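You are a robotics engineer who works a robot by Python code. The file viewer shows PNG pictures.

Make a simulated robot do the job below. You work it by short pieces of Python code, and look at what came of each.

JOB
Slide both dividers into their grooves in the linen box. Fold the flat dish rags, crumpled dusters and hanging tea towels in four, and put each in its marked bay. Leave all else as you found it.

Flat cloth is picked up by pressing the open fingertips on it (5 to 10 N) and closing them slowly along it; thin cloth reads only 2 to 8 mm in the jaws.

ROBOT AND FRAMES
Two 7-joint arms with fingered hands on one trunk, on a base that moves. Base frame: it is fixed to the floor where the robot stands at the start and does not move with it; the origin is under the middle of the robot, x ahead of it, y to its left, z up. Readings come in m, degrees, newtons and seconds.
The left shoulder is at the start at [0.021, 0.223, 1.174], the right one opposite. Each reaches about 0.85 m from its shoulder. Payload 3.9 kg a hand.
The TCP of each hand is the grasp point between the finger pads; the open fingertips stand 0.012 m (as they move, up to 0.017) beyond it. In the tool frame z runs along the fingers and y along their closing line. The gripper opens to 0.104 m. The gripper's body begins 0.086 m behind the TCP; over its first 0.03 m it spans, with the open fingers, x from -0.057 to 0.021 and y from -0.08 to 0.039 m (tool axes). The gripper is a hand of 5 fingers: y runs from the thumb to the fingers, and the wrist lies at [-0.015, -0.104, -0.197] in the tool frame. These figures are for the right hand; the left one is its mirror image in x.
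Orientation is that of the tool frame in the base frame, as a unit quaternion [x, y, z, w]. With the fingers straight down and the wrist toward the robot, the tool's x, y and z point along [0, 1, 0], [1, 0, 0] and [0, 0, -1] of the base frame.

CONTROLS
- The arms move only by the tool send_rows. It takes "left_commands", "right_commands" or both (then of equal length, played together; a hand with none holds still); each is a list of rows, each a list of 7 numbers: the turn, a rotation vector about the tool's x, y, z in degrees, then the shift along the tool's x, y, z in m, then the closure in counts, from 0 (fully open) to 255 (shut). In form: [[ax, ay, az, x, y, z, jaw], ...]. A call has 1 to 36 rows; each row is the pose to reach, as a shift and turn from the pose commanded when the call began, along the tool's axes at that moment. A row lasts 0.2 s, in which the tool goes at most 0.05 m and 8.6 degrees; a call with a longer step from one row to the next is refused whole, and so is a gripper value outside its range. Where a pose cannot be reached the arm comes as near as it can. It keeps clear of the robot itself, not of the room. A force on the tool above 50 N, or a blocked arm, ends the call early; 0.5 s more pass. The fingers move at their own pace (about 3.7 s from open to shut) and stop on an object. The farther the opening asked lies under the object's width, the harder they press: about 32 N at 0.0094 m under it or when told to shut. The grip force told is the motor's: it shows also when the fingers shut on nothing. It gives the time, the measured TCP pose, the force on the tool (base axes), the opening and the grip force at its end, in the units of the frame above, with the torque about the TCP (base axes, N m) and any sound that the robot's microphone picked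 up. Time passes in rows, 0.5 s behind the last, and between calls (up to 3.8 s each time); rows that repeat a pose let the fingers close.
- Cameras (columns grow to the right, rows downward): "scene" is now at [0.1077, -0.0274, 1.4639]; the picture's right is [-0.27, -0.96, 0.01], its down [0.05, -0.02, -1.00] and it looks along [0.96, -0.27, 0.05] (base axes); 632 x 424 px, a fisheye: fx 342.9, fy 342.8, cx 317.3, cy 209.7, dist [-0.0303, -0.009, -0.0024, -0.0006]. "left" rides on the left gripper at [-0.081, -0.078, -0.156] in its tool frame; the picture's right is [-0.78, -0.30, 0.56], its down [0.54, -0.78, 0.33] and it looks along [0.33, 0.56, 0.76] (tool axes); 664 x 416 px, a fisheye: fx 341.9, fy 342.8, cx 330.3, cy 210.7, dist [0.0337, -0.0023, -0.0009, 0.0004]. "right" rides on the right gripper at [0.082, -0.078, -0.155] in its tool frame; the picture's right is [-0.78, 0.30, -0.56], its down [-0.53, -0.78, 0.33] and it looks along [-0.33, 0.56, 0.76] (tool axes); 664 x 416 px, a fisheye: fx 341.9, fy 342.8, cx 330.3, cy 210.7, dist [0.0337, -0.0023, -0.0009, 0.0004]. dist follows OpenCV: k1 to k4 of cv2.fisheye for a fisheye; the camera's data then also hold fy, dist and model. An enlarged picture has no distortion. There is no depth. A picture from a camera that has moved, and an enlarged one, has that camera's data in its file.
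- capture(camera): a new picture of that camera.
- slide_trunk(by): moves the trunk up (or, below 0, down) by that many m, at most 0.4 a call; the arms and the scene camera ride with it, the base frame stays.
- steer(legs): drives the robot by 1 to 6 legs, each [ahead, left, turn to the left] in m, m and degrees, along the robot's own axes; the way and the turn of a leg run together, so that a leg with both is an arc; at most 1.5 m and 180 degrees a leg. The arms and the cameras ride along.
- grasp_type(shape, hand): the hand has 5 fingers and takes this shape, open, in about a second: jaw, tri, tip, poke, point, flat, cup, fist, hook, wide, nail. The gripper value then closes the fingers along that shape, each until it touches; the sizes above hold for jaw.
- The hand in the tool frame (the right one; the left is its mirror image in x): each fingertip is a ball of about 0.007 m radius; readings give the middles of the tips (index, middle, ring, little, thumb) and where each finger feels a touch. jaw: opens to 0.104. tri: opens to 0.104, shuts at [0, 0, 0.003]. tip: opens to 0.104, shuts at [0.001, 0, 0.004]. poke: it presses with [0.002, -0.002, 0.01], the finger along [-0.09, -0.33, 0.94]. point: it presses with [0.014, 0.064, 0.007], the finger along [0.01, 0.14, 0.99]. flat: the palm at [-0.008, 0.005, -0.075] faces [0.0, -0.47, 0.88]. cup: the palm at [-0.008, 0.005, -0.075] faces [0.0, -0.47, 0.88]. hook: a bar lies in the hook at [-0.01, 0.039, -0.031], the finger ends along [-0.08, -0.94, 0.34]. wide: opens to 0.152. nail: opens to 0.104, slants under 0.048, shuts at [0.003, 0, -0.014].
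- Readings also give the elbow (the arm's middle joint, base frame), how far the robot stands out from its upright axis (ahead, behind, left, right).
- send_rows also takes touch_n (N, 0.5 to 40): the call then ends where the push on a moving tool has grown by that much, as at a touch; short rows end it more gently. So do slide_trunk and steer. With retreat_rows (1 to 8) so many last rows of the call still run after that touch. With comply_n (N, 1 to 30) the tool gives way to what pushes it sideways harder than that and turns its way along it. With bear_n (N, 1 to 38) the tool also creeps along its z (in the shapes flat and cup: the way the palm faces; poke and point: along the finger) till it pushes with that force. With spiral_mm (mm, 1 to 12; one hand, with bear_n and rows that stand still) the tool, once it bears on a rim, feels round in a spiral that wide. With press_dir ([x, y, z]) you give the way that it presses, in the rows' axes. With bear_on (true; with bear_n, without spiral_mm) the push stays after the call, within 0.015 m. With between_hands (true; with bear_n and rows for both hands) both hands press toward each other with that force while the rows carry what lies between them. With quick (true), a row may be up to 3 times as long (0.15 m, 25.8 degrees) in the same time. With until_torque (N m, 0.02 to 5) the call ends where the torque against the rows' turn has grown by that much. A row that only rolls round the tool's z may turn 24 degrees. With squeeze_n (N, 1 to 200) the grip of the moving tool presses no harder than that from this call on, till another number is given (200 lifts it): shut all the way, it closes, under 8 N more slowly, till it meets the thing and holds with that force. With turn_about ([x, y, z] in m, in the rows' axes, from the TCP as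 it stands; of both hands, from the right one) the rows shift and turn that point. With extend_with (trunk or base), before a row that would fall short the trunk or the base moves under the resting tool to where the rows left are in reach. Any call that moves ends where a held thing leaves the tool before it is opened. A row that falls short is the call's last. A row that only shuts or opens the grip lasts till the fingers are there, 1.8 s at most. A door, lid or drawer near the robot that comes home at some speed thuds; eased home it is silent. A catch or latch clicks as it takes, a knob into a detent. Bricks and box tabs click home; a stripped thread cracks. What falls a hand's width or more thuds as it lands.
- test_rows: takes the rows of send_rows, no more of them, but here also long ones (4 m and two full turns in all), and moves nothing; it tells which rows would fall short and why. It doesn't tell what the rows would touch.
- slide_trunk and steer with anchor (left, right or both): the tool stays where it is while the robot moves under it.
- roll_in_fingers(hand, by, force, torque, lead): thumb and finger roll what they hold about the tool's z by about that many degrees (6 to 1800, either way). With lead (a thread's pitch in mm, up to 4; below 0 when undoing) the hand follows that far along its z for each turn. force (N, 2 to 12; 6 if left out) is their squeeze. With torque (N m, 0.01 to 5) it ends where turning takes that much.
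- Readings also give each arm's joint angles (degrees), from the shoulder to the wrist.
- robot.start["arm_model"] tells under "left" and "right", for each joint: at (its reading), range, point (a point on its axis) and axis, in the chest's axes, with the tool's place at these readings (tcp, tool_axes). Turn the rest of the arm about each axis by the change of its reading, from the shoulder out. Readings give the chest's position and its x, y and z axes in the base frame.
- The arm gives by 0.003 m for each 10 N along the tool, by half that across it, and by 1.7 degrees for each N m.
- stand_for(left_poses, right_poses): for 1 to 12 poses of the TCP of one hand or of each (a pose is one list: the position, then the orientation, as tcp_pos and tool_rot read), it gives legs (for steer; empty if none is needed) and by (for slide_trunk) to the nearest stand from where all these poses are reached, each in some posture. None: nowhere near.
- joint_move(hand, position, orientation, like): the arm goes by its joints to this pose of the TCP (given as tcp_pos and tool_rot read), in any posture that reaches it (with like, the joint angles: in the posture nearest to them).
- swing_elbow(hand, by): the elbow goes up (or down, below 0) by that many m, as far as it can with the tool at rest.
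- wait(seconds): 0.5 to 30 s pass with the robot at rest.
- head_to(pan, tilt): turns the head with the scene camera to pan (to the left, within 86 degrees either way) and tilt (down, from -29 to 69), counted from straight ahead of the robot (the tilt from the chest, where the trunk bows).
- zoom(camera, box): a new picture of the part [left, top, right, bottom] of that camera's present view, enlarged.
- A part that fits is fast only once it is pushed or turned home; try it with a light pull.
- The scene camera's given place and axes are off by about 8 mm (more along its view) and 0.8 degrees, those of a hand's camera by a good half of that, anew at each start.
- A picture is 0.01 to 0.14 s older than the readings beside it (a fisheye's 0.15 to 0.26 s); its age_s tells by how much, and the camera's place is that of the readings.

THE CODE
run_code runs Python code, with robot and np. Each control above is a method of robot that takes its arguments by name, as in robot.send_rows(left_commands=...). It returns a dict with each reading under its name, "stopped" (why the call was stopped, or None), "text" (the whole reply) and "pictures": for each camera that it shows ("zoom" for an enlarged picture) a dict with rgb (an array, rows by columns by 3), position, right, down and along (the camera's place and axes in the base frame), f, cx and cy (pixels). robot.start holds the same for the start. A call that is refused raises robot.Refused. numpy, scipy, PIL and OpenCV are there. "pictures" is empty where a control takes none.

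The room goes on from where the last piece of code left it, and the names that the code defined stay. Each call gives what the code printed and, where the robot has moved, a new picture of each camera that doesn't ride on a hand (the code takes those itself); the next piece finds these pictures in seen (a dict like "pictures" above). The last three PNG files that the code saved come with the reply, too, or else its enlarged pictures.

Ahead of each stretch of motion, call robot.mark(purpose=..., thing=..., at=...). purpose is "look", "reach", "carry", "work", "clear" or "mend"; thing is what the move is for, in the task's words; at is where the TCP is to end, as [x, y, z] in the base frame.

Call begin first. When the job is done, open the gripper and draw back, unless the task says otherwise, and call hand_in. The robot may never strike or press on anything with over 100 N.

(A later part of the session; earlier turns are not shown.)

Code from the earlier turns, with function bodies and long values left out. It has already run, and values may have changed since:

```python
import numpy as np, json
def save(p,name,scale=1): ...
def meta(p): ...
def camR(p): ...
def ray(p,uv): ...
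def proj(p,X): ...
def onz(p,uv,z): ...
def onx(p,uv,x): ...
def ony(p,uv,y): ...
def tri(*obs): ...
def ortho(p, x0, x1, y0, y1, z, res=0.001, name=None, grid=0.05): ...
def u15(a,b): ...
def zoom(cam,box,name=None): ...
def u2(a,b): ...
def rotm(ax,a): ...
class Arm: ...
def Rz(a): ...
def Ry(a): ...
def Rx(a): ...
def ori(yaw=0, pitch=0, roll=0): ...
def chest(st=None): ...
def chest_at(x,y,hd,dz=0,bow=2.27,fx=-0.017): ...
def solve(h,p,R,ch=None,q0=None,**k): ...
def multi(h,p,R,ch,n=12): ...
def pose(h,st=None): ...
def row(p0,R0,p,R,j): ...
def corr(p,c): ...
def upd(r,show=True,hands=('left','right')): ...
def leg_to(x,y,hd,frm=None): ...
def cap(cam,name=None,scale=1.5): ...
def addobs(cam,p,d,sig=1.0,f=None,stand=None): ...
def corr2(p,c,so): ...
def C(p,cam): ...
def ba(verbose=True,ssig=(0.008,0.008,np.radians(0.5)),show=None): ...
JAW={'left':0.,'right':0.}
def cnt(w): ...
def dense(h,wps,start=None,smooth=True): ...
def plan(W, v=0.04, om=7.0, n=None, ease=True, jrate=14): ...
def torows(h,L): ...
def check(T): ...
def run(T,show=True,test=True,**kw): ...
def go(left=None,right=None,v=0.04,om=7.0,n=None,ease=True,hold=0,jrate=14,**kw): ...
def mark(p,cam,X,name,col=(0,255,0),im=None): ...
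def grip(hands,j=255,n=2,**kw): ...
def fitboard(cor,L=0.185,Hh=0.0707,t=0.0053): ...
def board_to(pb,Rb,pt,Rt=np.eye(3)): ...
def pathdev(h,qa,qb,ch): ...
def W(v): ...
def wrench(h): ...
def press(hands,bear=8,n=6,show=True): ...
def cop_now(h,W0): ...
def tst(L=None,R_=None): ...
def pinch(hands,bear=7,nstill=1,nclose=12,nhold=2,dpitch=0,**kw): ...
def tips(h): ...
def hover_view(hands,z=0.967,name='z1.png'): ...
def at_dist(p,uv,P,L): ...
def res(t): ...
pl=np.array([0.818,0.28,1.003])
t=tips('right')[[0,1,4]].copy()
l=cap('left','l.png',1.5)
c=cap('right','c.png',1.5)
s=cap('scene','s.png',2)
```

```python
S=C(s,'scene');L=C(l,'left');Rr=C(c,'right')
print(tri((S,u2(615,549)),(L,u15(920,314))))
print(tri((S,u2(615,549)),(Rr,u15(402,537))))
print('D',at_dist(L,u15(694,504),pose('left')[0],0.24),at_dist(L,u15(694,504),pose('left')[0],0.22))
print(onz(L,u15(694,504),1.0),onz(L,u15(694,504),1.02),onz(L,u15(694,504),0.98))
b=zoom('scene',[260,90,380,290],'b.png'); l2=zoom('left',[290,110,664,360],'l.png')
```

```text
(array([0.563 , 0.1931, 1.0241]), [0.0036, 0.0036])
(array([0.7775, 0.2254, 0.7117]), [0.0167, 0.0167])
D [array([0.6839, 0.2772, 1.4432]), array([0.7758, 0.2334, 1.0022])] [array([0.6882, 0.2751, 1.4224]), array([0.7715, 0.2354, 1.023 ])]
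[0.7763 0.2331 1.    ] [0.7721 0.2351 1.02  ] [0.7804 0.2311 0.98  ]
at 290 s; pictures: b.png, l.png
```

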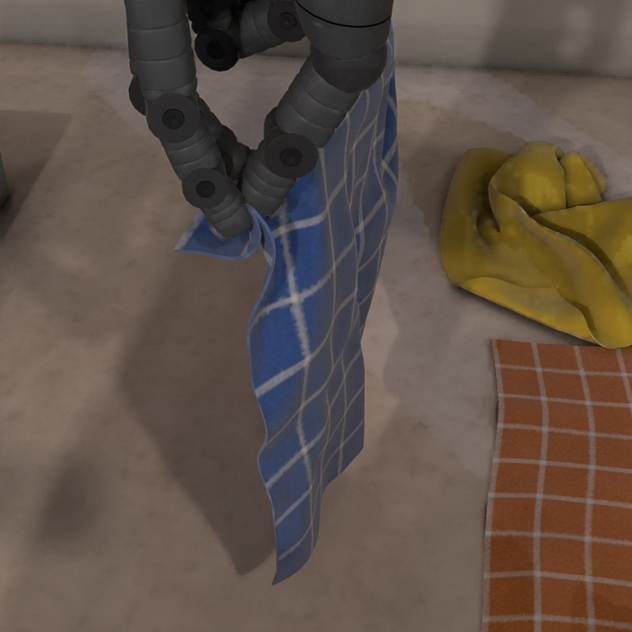

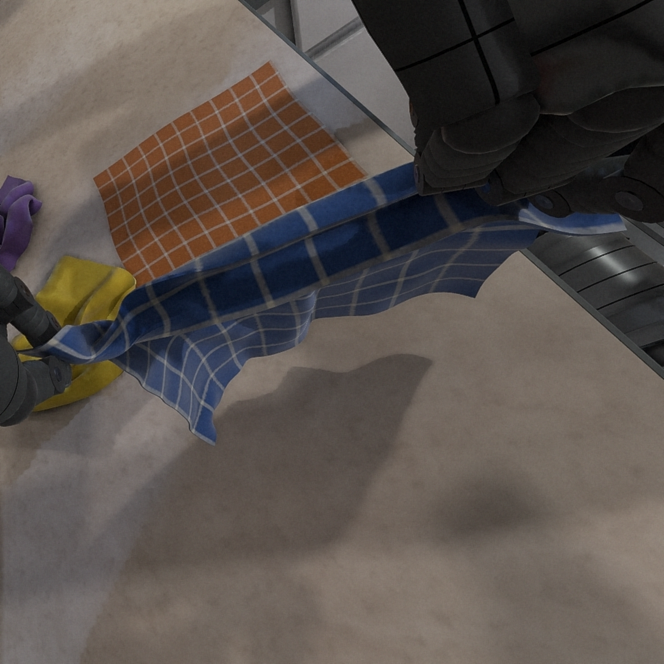

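```python
robot.mark(purpose='work',thing='blue dish rag, lay flat',at=[0.58,0.34,0.99])
y0=0.10
r=go(left=[((0.785,y0,1.203),ori(-78))],right=[((0.58,y0,1.165),ori(90))],v=0.025,hold=2)
prof=[(0.046,-0.003),(0.091,-0.018),(0.134,-0.038),(0.16,-0.054)]
T={'left':[(np.array([0.785,y0+d,1.195+dz]),ori(-78-2*(i+1)),255) for i,(d,dz) in enumerate(prof)],
   'right':[(np.array([0.58,y0+d*0.93,1.155+dz*0.87]),ori(90),255) for d,dz in prof]}
r=run(T)
l=cap('left','l.png',1.5); c=cap('right','c.png',1.5); b=zoom('scene',[230,110,400,300],'b.png')
```

```text
t 292.5 stopped: None base [0.2036, 0.1272, 0.1] chest [0.1854, 0.1242, 1.1803]
  left [0.7847 0.1013 1.2031] ypr [-78.3  -0.1   0. ] F [0.2, -0.4, -0.2] M [0.04, 0.04, -0.04] w 0.0 g 14.4 q [113.6, 3.8, -88.7, 35.7, 125.9, -81.4, -42.0] el [0.528, 0.35, 1.301]
  right [0.5789 0.1006 1.1651] ypr [89.9 -0.3 -0.1] F [0.4, -0.3, -0.4] M [0.06, 0.05, 0.0] w 0.0 g 32.1 q [109.3, 35.0, -77.9, 103.3, 120.2, -72.4, -17.1] el [0.489, -0.27, 1.267]
  | left_mean force: [0.37, -0.51, -0.34]
  | right_mean force: [0.27, -0.28, -0.18]
  | left joints allow a turn about the tool's z of: [10.0, -120.0]
  | right joints allow a turn about the tool's z of: [220.0, -130.0]
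t 294.8 stopped: None base [0.2036, 0.1272, 0.1] chest [0.1858, 0.1256, 1.1791]
  left [0.7849 0.2603 1.1409] ypr [-85.8  -0.2   0.1] F [0.5, -0.5, -0.3] M [0.04, 0.07, -0.04] w 0.0 g 14.6 q [108.5, 25.4, -91.0, 49.7, 129.0, -84.8, -58.2] el [0.516, 0.47, 1.264]
  right [0.5802 0.2496 1.1082] ypr [89.9  0.2  0.1] F [0.3, -0.3, -0.1] M [0.04, 0.04, 0.0] w 0.0 g 31.8 q [107.4, 12.8, -85.4, 93.9, 110.6, -59.8, -8.4] el [0.535, -0.151, 1.266]
  | left joints allow a turn about the tool's z of: [20.0, -190.0]
  | right joints allow a turn about the tool's z of: [120.0, -90.0]
at 295 s; pictures: scene, l.png, c.png, b.png
```

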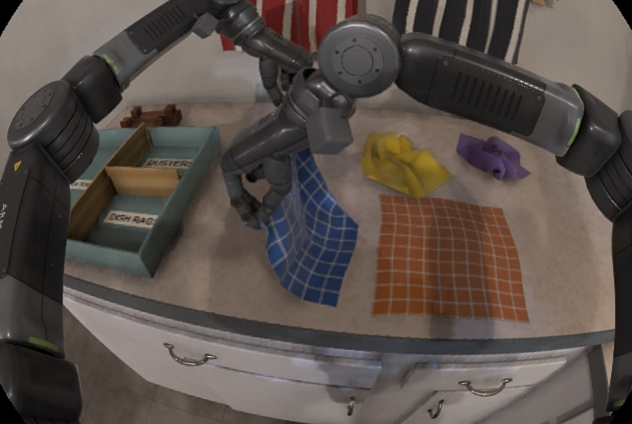

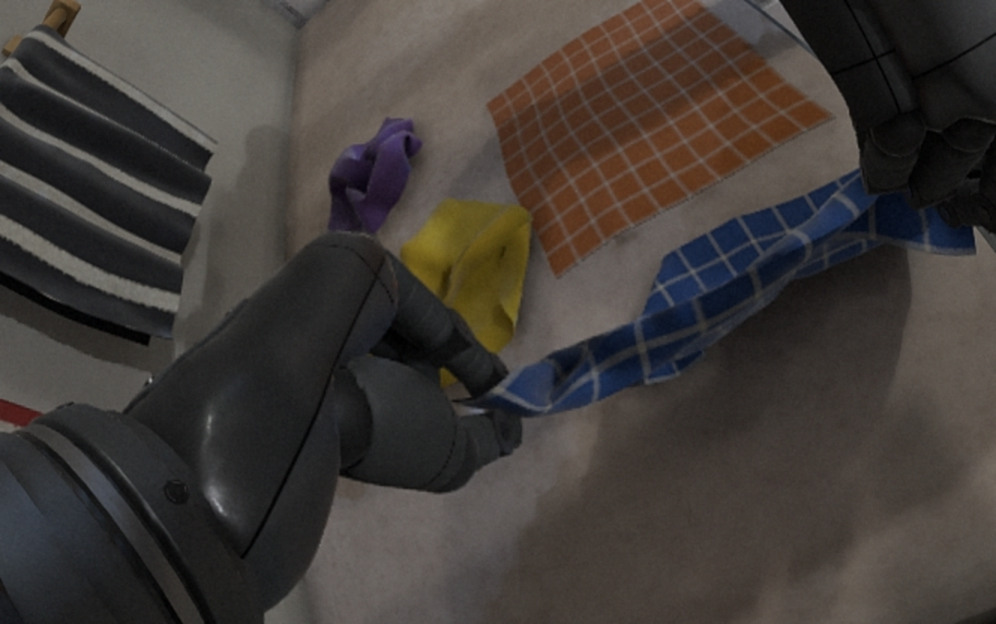

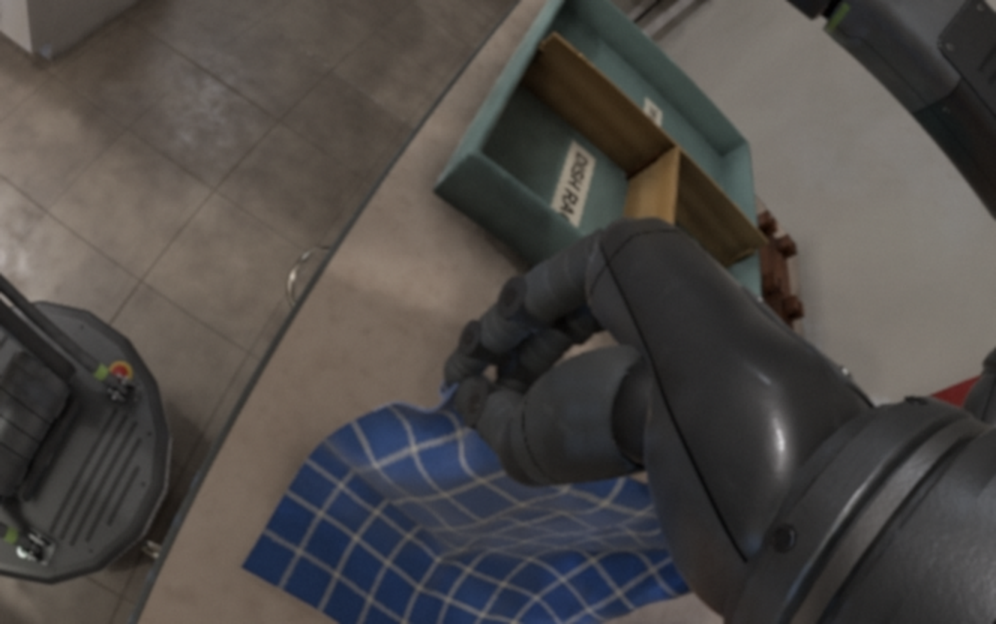

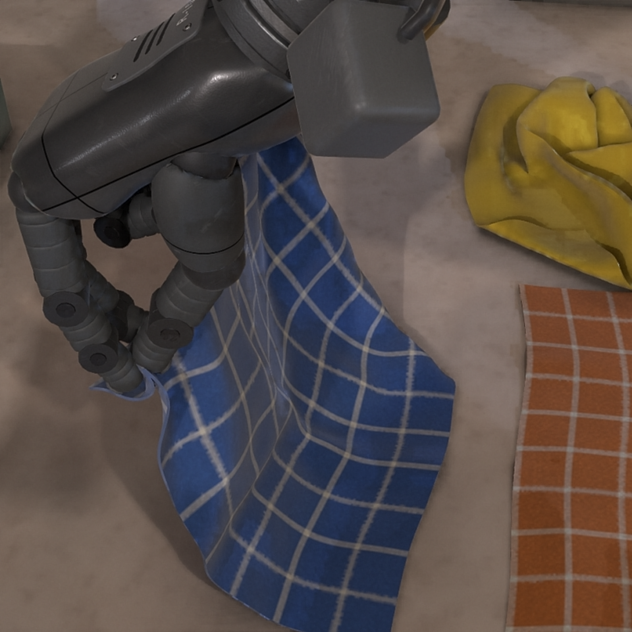

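```python
robot.mark(purpose='mend',thing='blue dish rag, far corner curled under',at=[0.572,0.10,1.19])
r=go(left=[((0.787,0.19,1.21),ori(-84)),((0.787,0.105,1.225),ori(-82))],right=[((0.576,0.19,1.175),ori(90)),((0.571,0.105,1.19),ori(90))],v=0.03,hold=3)
l=zoom('left',[290,110,664,360],'l.png'); c=cap('right','c.png',1.5); b=zoom('scene',[300,80,470,300],'b.png')
```

```text
t 298.0 stopped: None base [0.2036, 0.1272, 0.1] chest [0.1855, 0.1242, 1.1801]
  left [0.7864 0.1055 1.2249] ypr [-82.2  -0.1  -0.1] F [0.0, -0.4, -0.5] M [0.0, 0.07, -0.04] w 0.0 g 15.3 q [114.9, -3.1, -86.2, 19.7, 126.2, -90.2, -51.2] el [0.523, 0.31, 1.308]
  right [0.5717 0.1048 1.1901] ypr [89.9 -0.2 -0. ] F [0.8, -0.2, -0.1] M [0.03, 0.04, 0.01] w 0.0 g 31.8 q [111.9, 33.8, -76.5, 101.7, 122.3, -74.2, -15.8] el [0.488, -0.264, 1.28]
  | left_mean force: [-0.14, -0.4, -0.31]
  | right_mean force: [0.76, -0.31, -0.1]
  | left joints allow a turn about the tool's z of: [0.0, -120.0]
  | right joints allow a turn about the tool's z of: [220.0, -100.0]
at 299 s; pictures: scene, l.png, c.png, b.png
```

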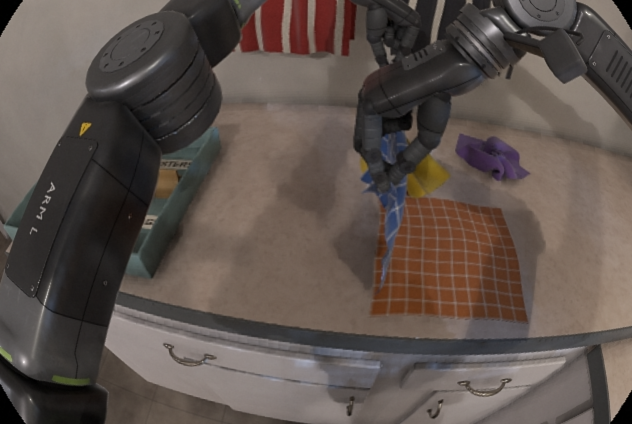

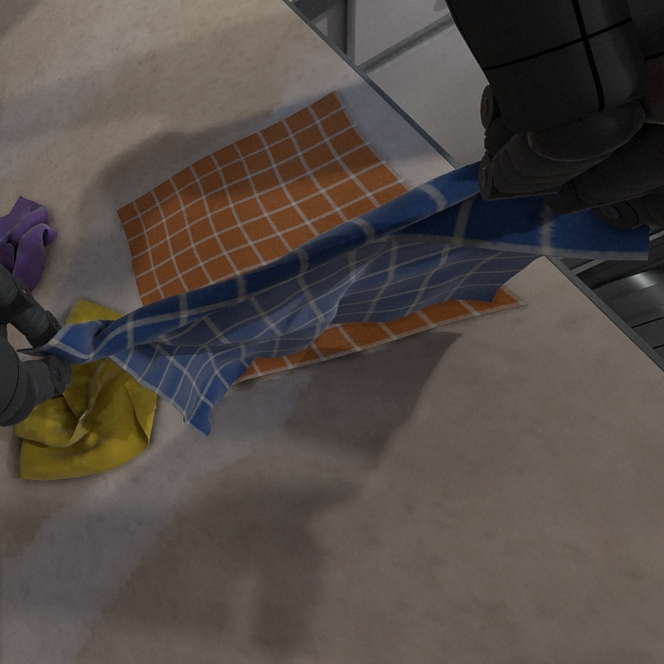

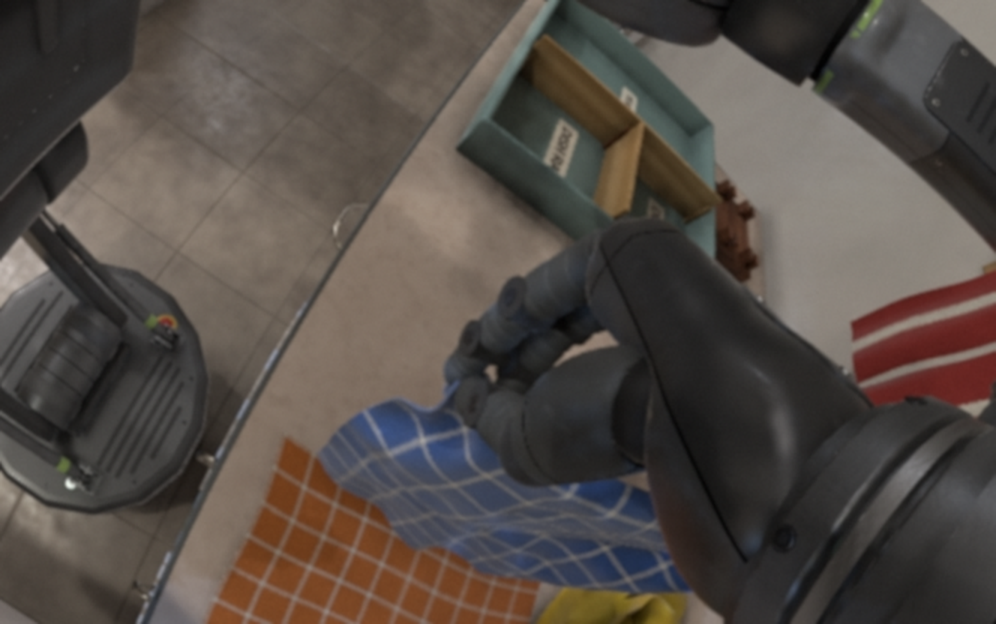

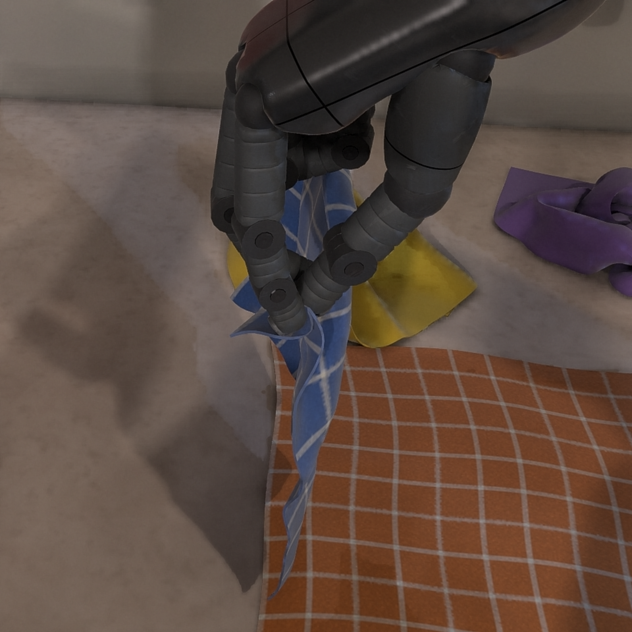

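```python
B=C(b,'scene');L=C(l,'left')
print('D',tri((B,(231,298)),(L,(208,435))))
print('C',tri((B,(272,600)),(L,(492,302))))
print('flap',tri((B,(231,336)),(L,(648,260))))
l=zoom('left',[290,210,490,380],'l.png')
```

```text
D (array([0.7747, 0.1349, 1.0226]), [0.0019, 0.0019])
C (array([0.5593, 0.0999, 0.9925]), [0.0013, 0.0013])
flap (array([0.5735, 0.1347, 1.1627]), [0.0004, 0.0004])
at 301 s; pictures: l.png
```

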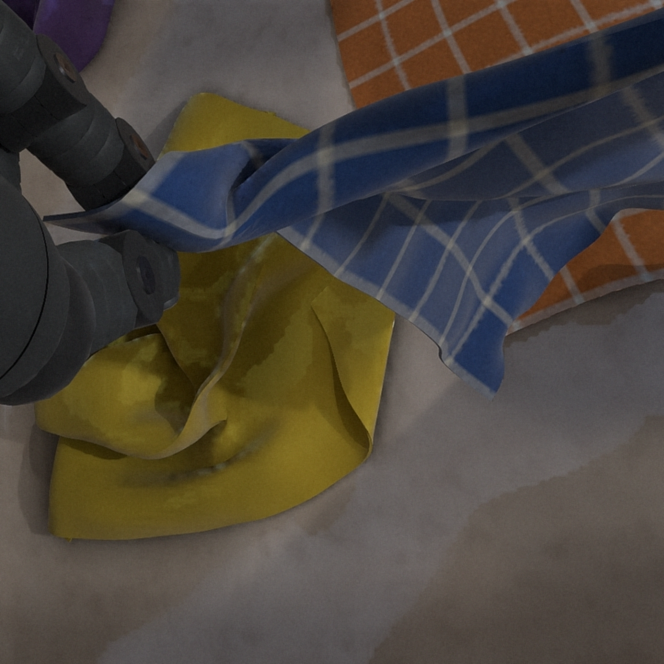

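```python
r=go(left=[((0.788,0.105,1.178),ori(-86))],right=[((0.571,0.105,1.176),ori(90))],v=0.015,hold=3)
l=zoom('left',[290,110,664,360],'l.png'); c=cap('right','c.png',1.5); b=zoom('scene',[300,80,470,300],'b.png')
```

```text
t 302.7 stopped: None base [0.2036, 0.1272, 0.1] chest [0.1854, 0.1241, 1.18]
  left [0.7876 0.1044 1.1788] ypr [-85.6  -0.    0. ] F [-0.4, -0.3, 0.0] M [0.04, 0.04, -0.03] w 0.0 g 15.4 q [111.4, 1.9, -90.4, 30.8, 129.7, -84.3, -52.5] el [0.533, 0.339, 1.288]
  right [0.57   0.1051 1.1763] ypr [90.2  0.   0.1] F [0.8, -0.1, -0.2] M [0.02, 0.03, 0.0] w 0.0 g 32.3 q [110.4, 34.5, -77.0, 103.5, 121.2, -72.8, -15.7] el [0.488, -0.268, 1.272]
  | left_mean force: [-0.2, -0.3, -0.06]
  | right_mean force: [0.76, -0.21, -0.12]
  | left joints allow a turn about the tool's z of: [0.0, -130.0]
  | right joints allow a turn about the tool's z of: [210.0, -130.0]
at 303 s; pictures: scene, l.png, c.png, b.png
```

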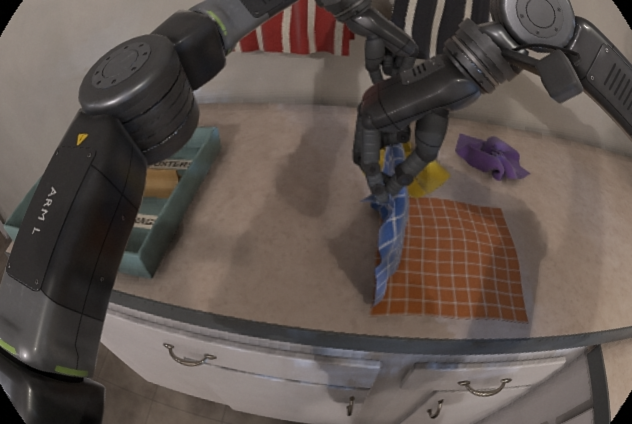

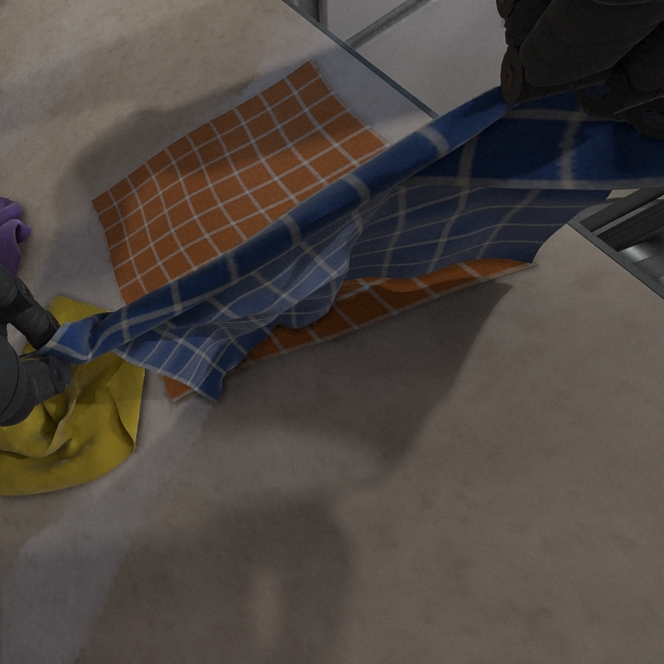

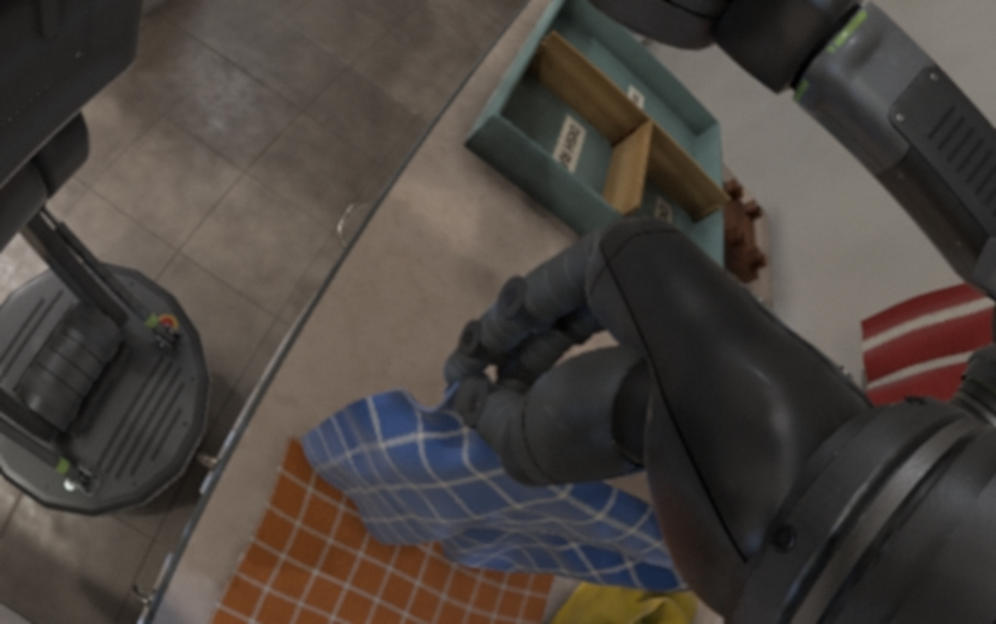

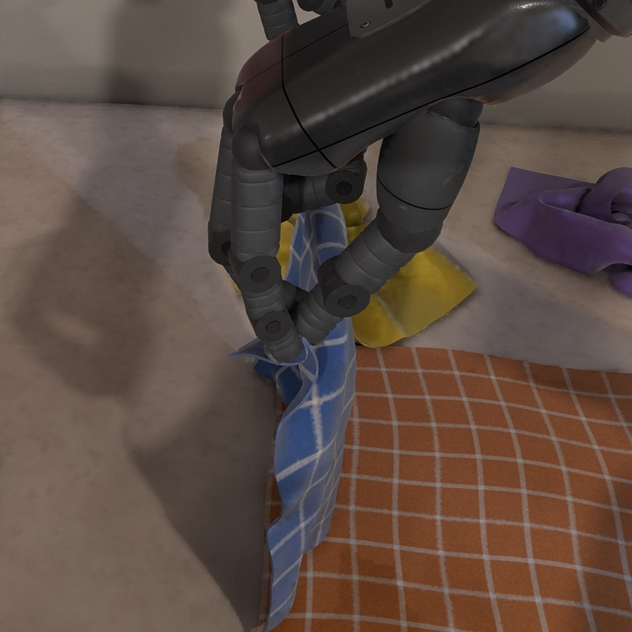

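```python
B=C(b,'scene');L=C(l,'left')
print('D',tri((B,(255,369)),(L,(217,400))))
robot.mark(purpose='work',thing='blue dish rag, lay flat',at=[0.571,0.38,0.99])
prof=[(0.02,-0.009),(0.06,-0.018),(0.10,-0.026),(0.135,-0.036)]
T={'left':[(np.array([0.788,0.105+d,1.178+dz]),ori(-86),255) for d,dz in prof],
   'right':[(np.array([0.571,0.105+d,1.176+dz]),ori(90),255) for d,dz in prof]}
r=run(T)
l=zoom('left',[290,110,664,360],'l.png'); c=cap('right','c.png',1.5); b=zoom('scene',[230,110,400,320],'b.png')
```

```text
D (array([0.7603, 0.1119, 0.9715]), [0.0007, 0.0007])
t 305.2 stopped: None base [0.2036, 0.1272, 0.1] chest [0.1856, 0.1255, 1.1804]
  left [0.7895 0.2408 1.1415] ypr [-86.1   0.5  -0.1] F [-0.2, -0.3, 0.0] M [0.04, 0.05, -0.04] w 0.0 g 15.1 q [108.0, 22.4, -90.8, 47.0, 129.4, -84.4, -58.3] el [0.521, 0.454, 1.265]
  right [0.5722 0.2407 1.1403] ypr [90.1  0.   0.2] F [0.7, -0.2, -0.3] M [0.04, 0.02, -0.01] w 0.0 g 31.8 q [109.9, 13.7, -82.8, 93.9, 113.3, -63.1, -8.0] el [0.53, -0.157, 1.281]
  | left joints allow a turn about the tool's z of: [20.0, -180.0]
  | right joints allow a turn about the tool's z of: [130.0, -90.0]
at 305 s; pictures: scene, l.png, c.png, b.png
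```

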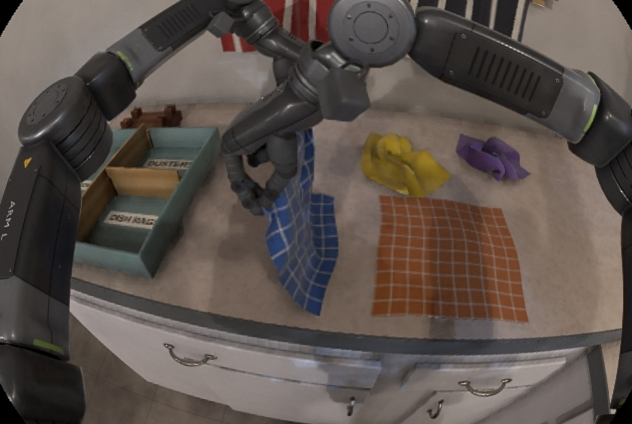

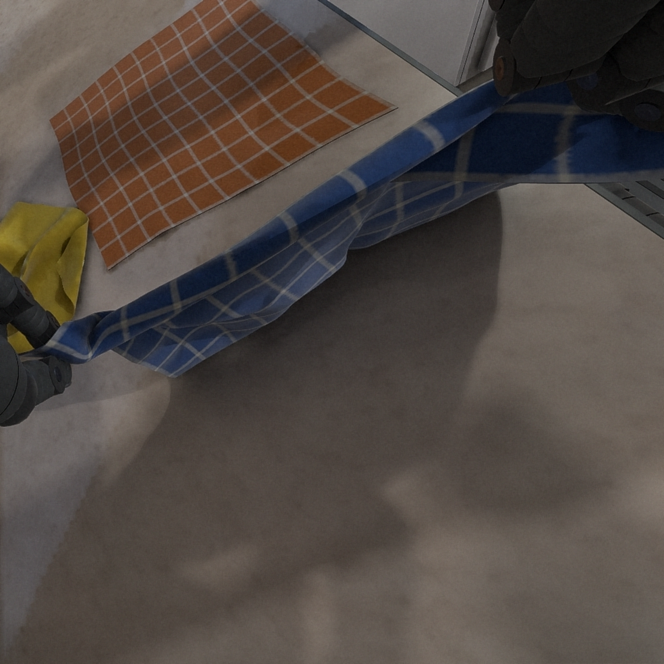

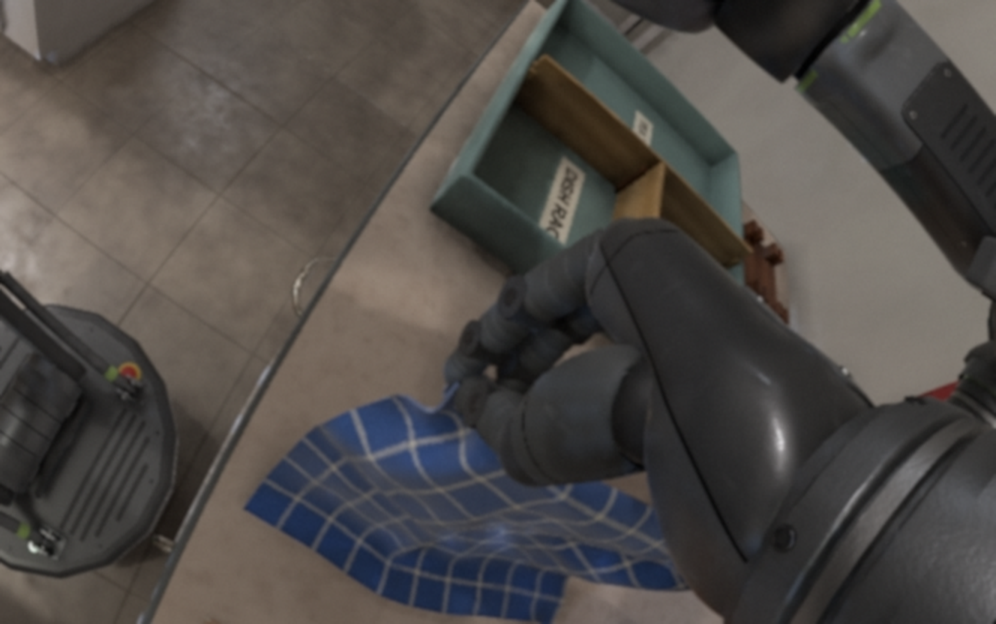

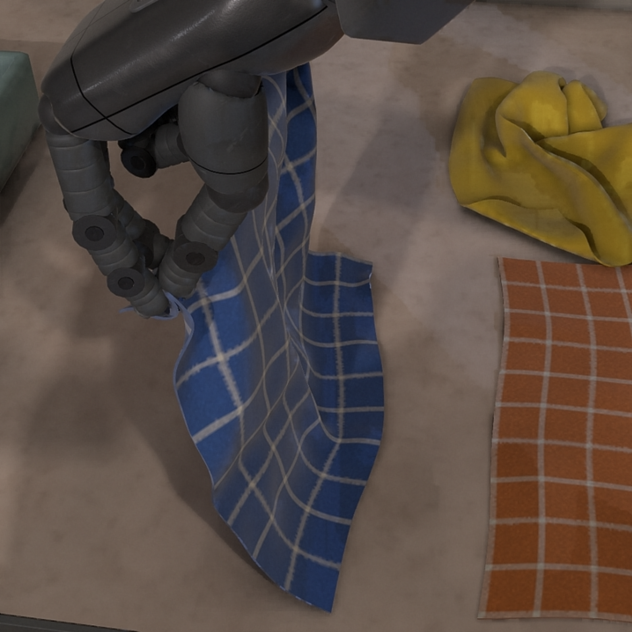

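```python
prof=[(0.275,1.118),(0.315,1.083),(0.348,1.045),(0.37,1.01),(0.381,0.985)]
r=go(left=[((0.788,y,z),ori(-86)) for y,z in prof],right=[((0.571,y-0.004,z-0.003),ori(90)) for y,z in prof],v=0.035)
robot.mark(purpose='clear',thing='blue dish rag',at=[0.58,0.36,1.06])
r=go(left=[((0.788,0.383,0.985),ori(-86),cnt(0.03)),((0.788,0.378,1.02),ori(-86),cnt(0.04)),((0.78,0.38,1.09),ori(-70),cnt(0.05))],
     right=[((0.571,0.384,0.980),ori(90),cnt(0.04)),((0.571,0.38,1.02),ori(90),cnt(0.045)),((0.58,0.29,1.09),ori(70),cnt(0.05))],v=0.03)
l=cap('left','l.png',1.5); c=cap('right','c.png',1.5); s=cap('scene','s.png',2)
```

```text
t 308.0 stopped: None base [0.2036, 0.1272, 0.1] chest [0.1857, 0.1273, 1.1795]
  left [0.7885 0.3799 0.9852] ypr [-86.2  -0.2   0.4] F [-0.3, -0.6, 0.1] M [0.07, 0.02, -0.03] w 0.0 g 15.3 q [93.6, 37.8, -92.0, 51.3, 127.0, -79.4, -76.4] el [0.494, 0.533, 1.185]
  right [0.5721 0.3766 0.9824] ypr [89.7  0.1 -0.3] F [0.3, -0.2, 0.1] M [0.05, 0.0, -0.01] w 0.0 g 31.8 q [95.1, -8.4, -93.1, 78.2, 95.9, -50.0, -4.3] el [0.544, -0.031, 1.195]
  | left joints allow a turn about the tool's z of: [20.0, -210.0]
  | right joints allow a turn about the tool's z of: [70.0, -50.0]
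t 312.2 stopped: None base [0.2036, 0.1272, 0.1] chest [0.1855, 0.1268, 1.1789]
  left [0.7797 0.3803 1.0899] ypr [-69.7   0.1  -0.4] F [0.4, 0.0, -0.1] M [-0.01, 0.05, -0.04] w 0.0485 g 0.0 q [106.1, 43.4, -94.4, 62.0, 125.4, -76.1, -52.0] el [0.468, 0.559, 1.238]
  right [0.5802 0.2898 1.0894] ypr [70.3  0.1  0.1] F [0.1, 0.0, -0.3] M [0.02, 0.02, -0.01] w 0.049 g 0.1 q [110.2, 7.0, -89.9, 96.4, 94.2, -55.4, 23.5] el [0.535, -0.118, 1.28]
  | left joints allow a turn about the tool's z of: [40.0, -190.0]
  | right joints allow a turn about the tool's z of: [90.0, -100.0]
at 312 s; pictures: scene, l.png, c.png, s.png
```

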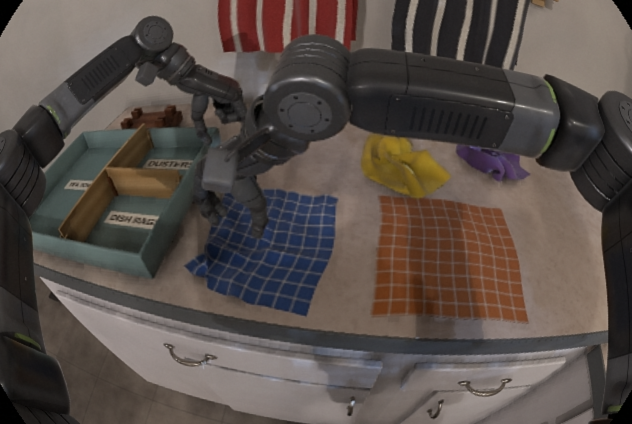

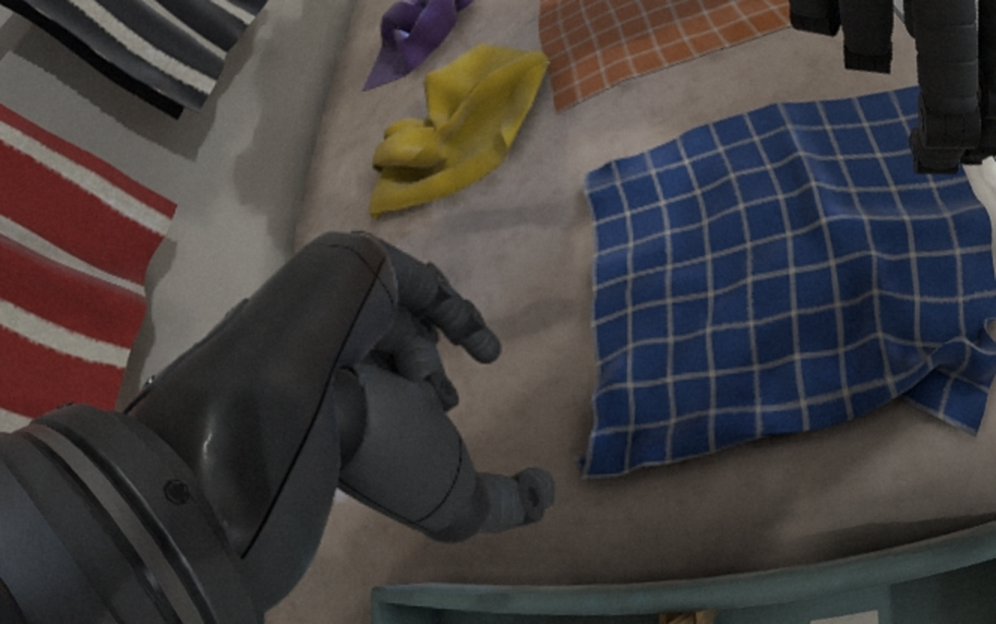

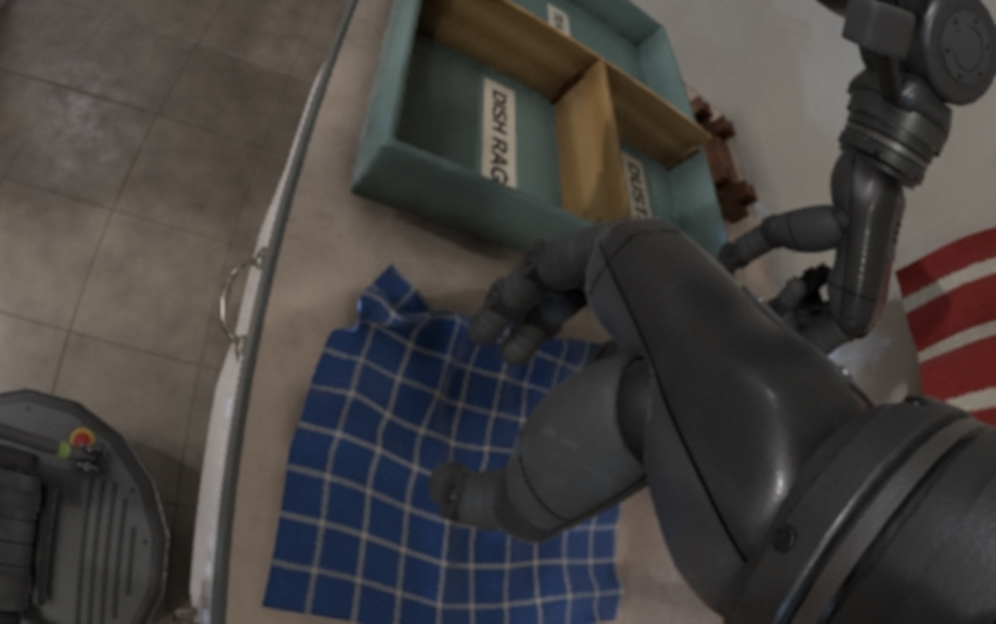

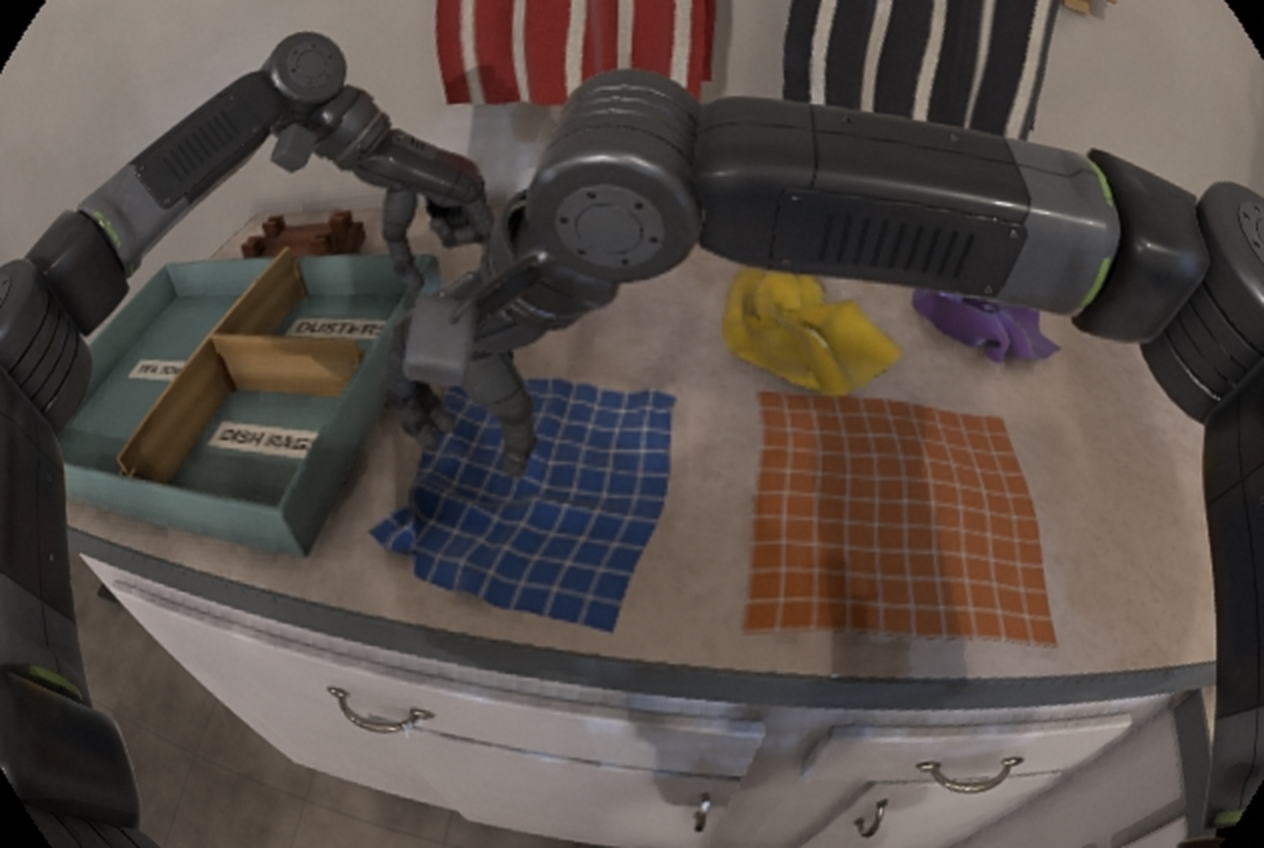

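```python
l2=zoom('left',[370,150,664,350],'l.png'); b=zoom('scene',[175,175,345,325],'b.png')
o=ortho(C(l,'left'),0.52,0.84,0.14,0.46,0.969,res=0.0004,name='o.png')
```

```text
at 312 s; pictures: l.png, b.png, o.png
```

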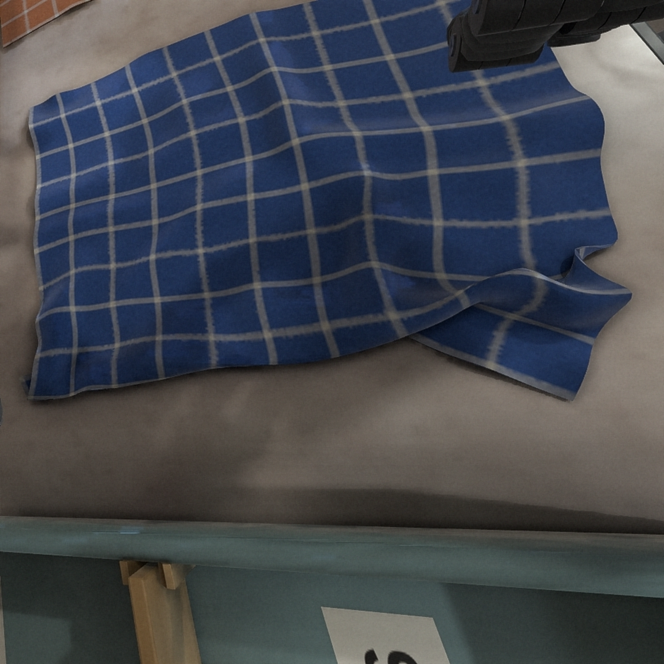

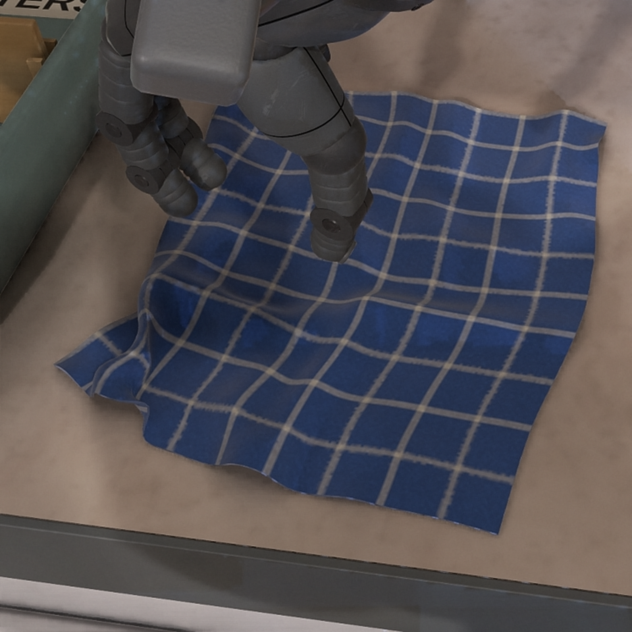

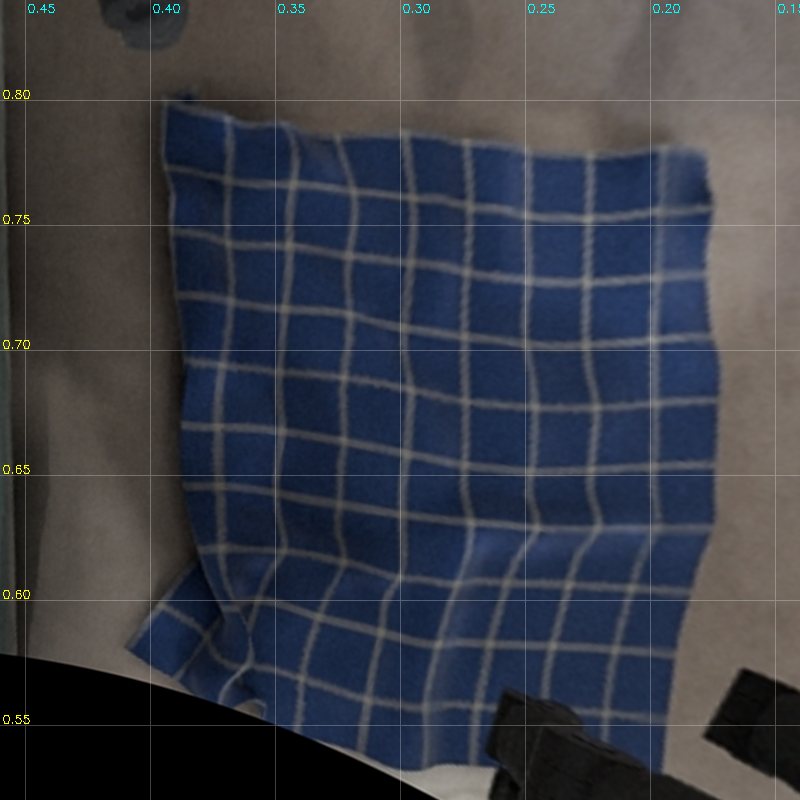

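```python
o1=ortho(C(b,'scene'),0.50,0.82,0.14,0.46,0.969,res=0.0004,name='o.png')
o2=ortho(C(c,'right'),0.50,0.82,0.14,0.46,0.969,res=0.0004,name='o2.png')
```

```text
at 312 s; pictures: o.png, o2.png
```

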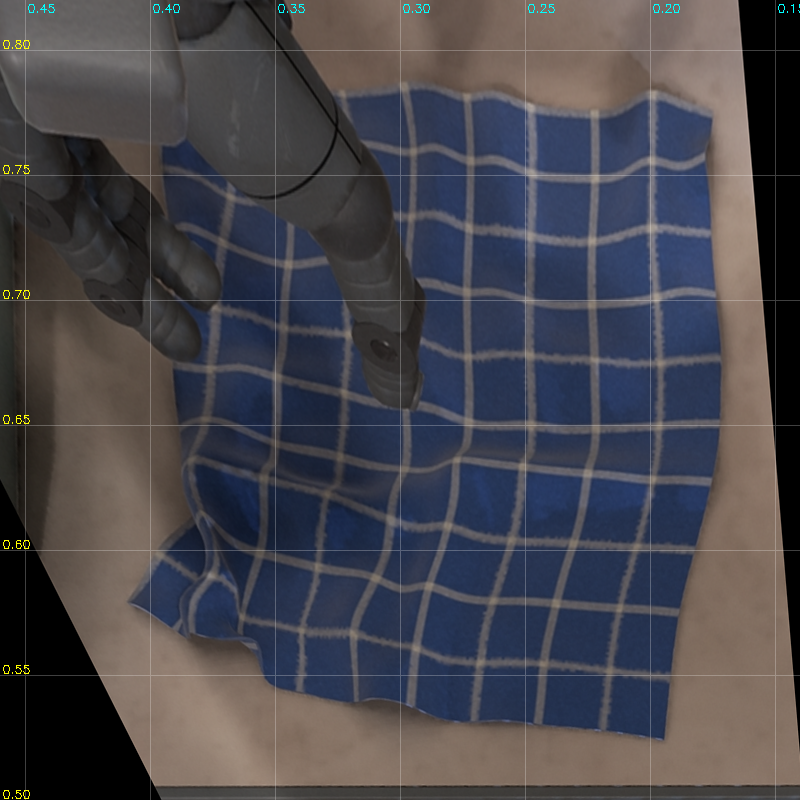

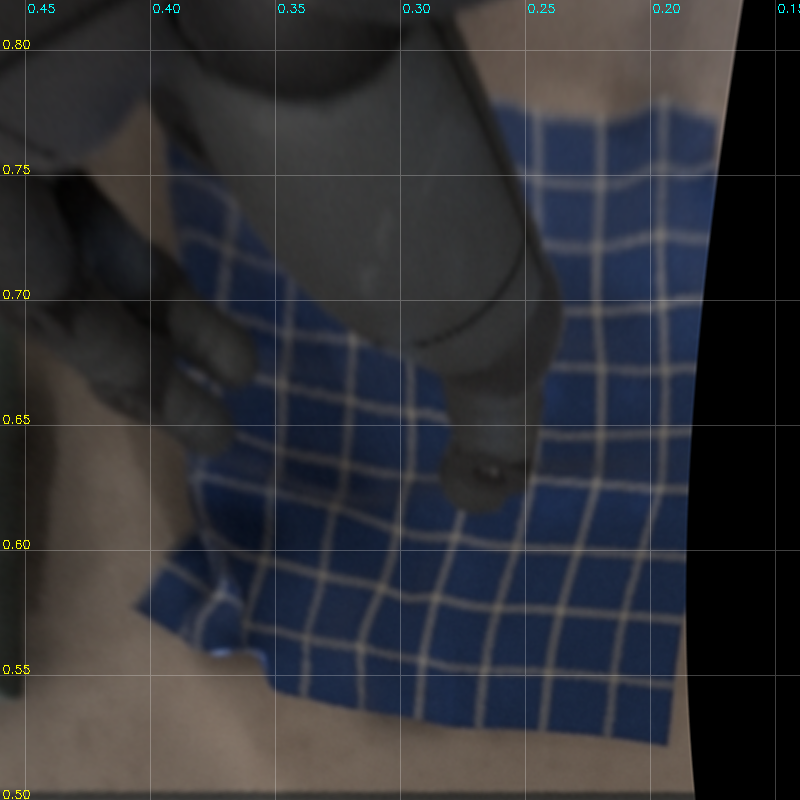

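```python
robot.mark(purpose='reach',thing='blue dish rag, centre line',at=[0.56,0.317,0.978])
r=upd(robot.grasp_type(shape='tri',hand='left'),hands=['left']); JAW['left']=0
j=cnt(0.05)
r=go(left=[((0.764,0.305,1.03),ori(-92,0.4),j),((0.762,0.296,0.992),ori(-94,0.4),j)],right=[((0.562,0.315,1.03),ori(80,0.4),j),((0.560,0.317,0.992),ori(81,0.4),j)],v=0.03,jrate=18,squeeze_n=32)
hv=hover_view(['left','right'])
```

```text
t 313.1 stopped: None base [0.2036, 0.1272, 0.1] chest [0.1855, 0.1269, 1.1791]
  left [0.7796 0.38   1.0904] ypr [-69.8  -0.1  -0.3] F [0.4, -0.1, -0.1] M [0.01, 0.04, -0.04] w 0.0972 g 0.1 q [106.1, 43.4, -94.3, 62.1, 125.4, -76.1, -52.1] el [0.468, 0.559, 1.238]
t 316.2 stopped: None base [0.2036, 0.1272, 0.1] chest [0.1849, 0.1266, 1.1817]
  left [0.7627 0.2967 0.9915] ypr [-93.8   0.3   0.1] F [0.6, 0.0, 0.1] M [0.02, 0.08, -0.06] w 0.05 g 0.1 q [93.7, 34.7, -91.5, 61.6, 126.4, -76.3, -71.3] el [0.503, 0.518, 1.189]
  right [0.5599 0.3167 0.9925] ypr [80.7 -0.   0.1] F [0.2, -0.2, 0.1] M [0.02, 0.03, 0.0] w 0.049 g 0.1 q [99.4, 2.4, -95.9, 95.5, 87.4, -47.6, 15.7] el [0.548, -0.092, 1.222]
  | left joints allow a turn about the tool's z of: [50.0, -230.0]
  | right joints allow a turn about the tool's z of: [100.0, -90.0]
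left tips on top [[0.7518, 0.2654], [0.7648, 0.3283]]
right tips on top [[0.5564, 0.3497], [0.5555, 0.285]]
at 316 s; pictures: scene, z1.png
```

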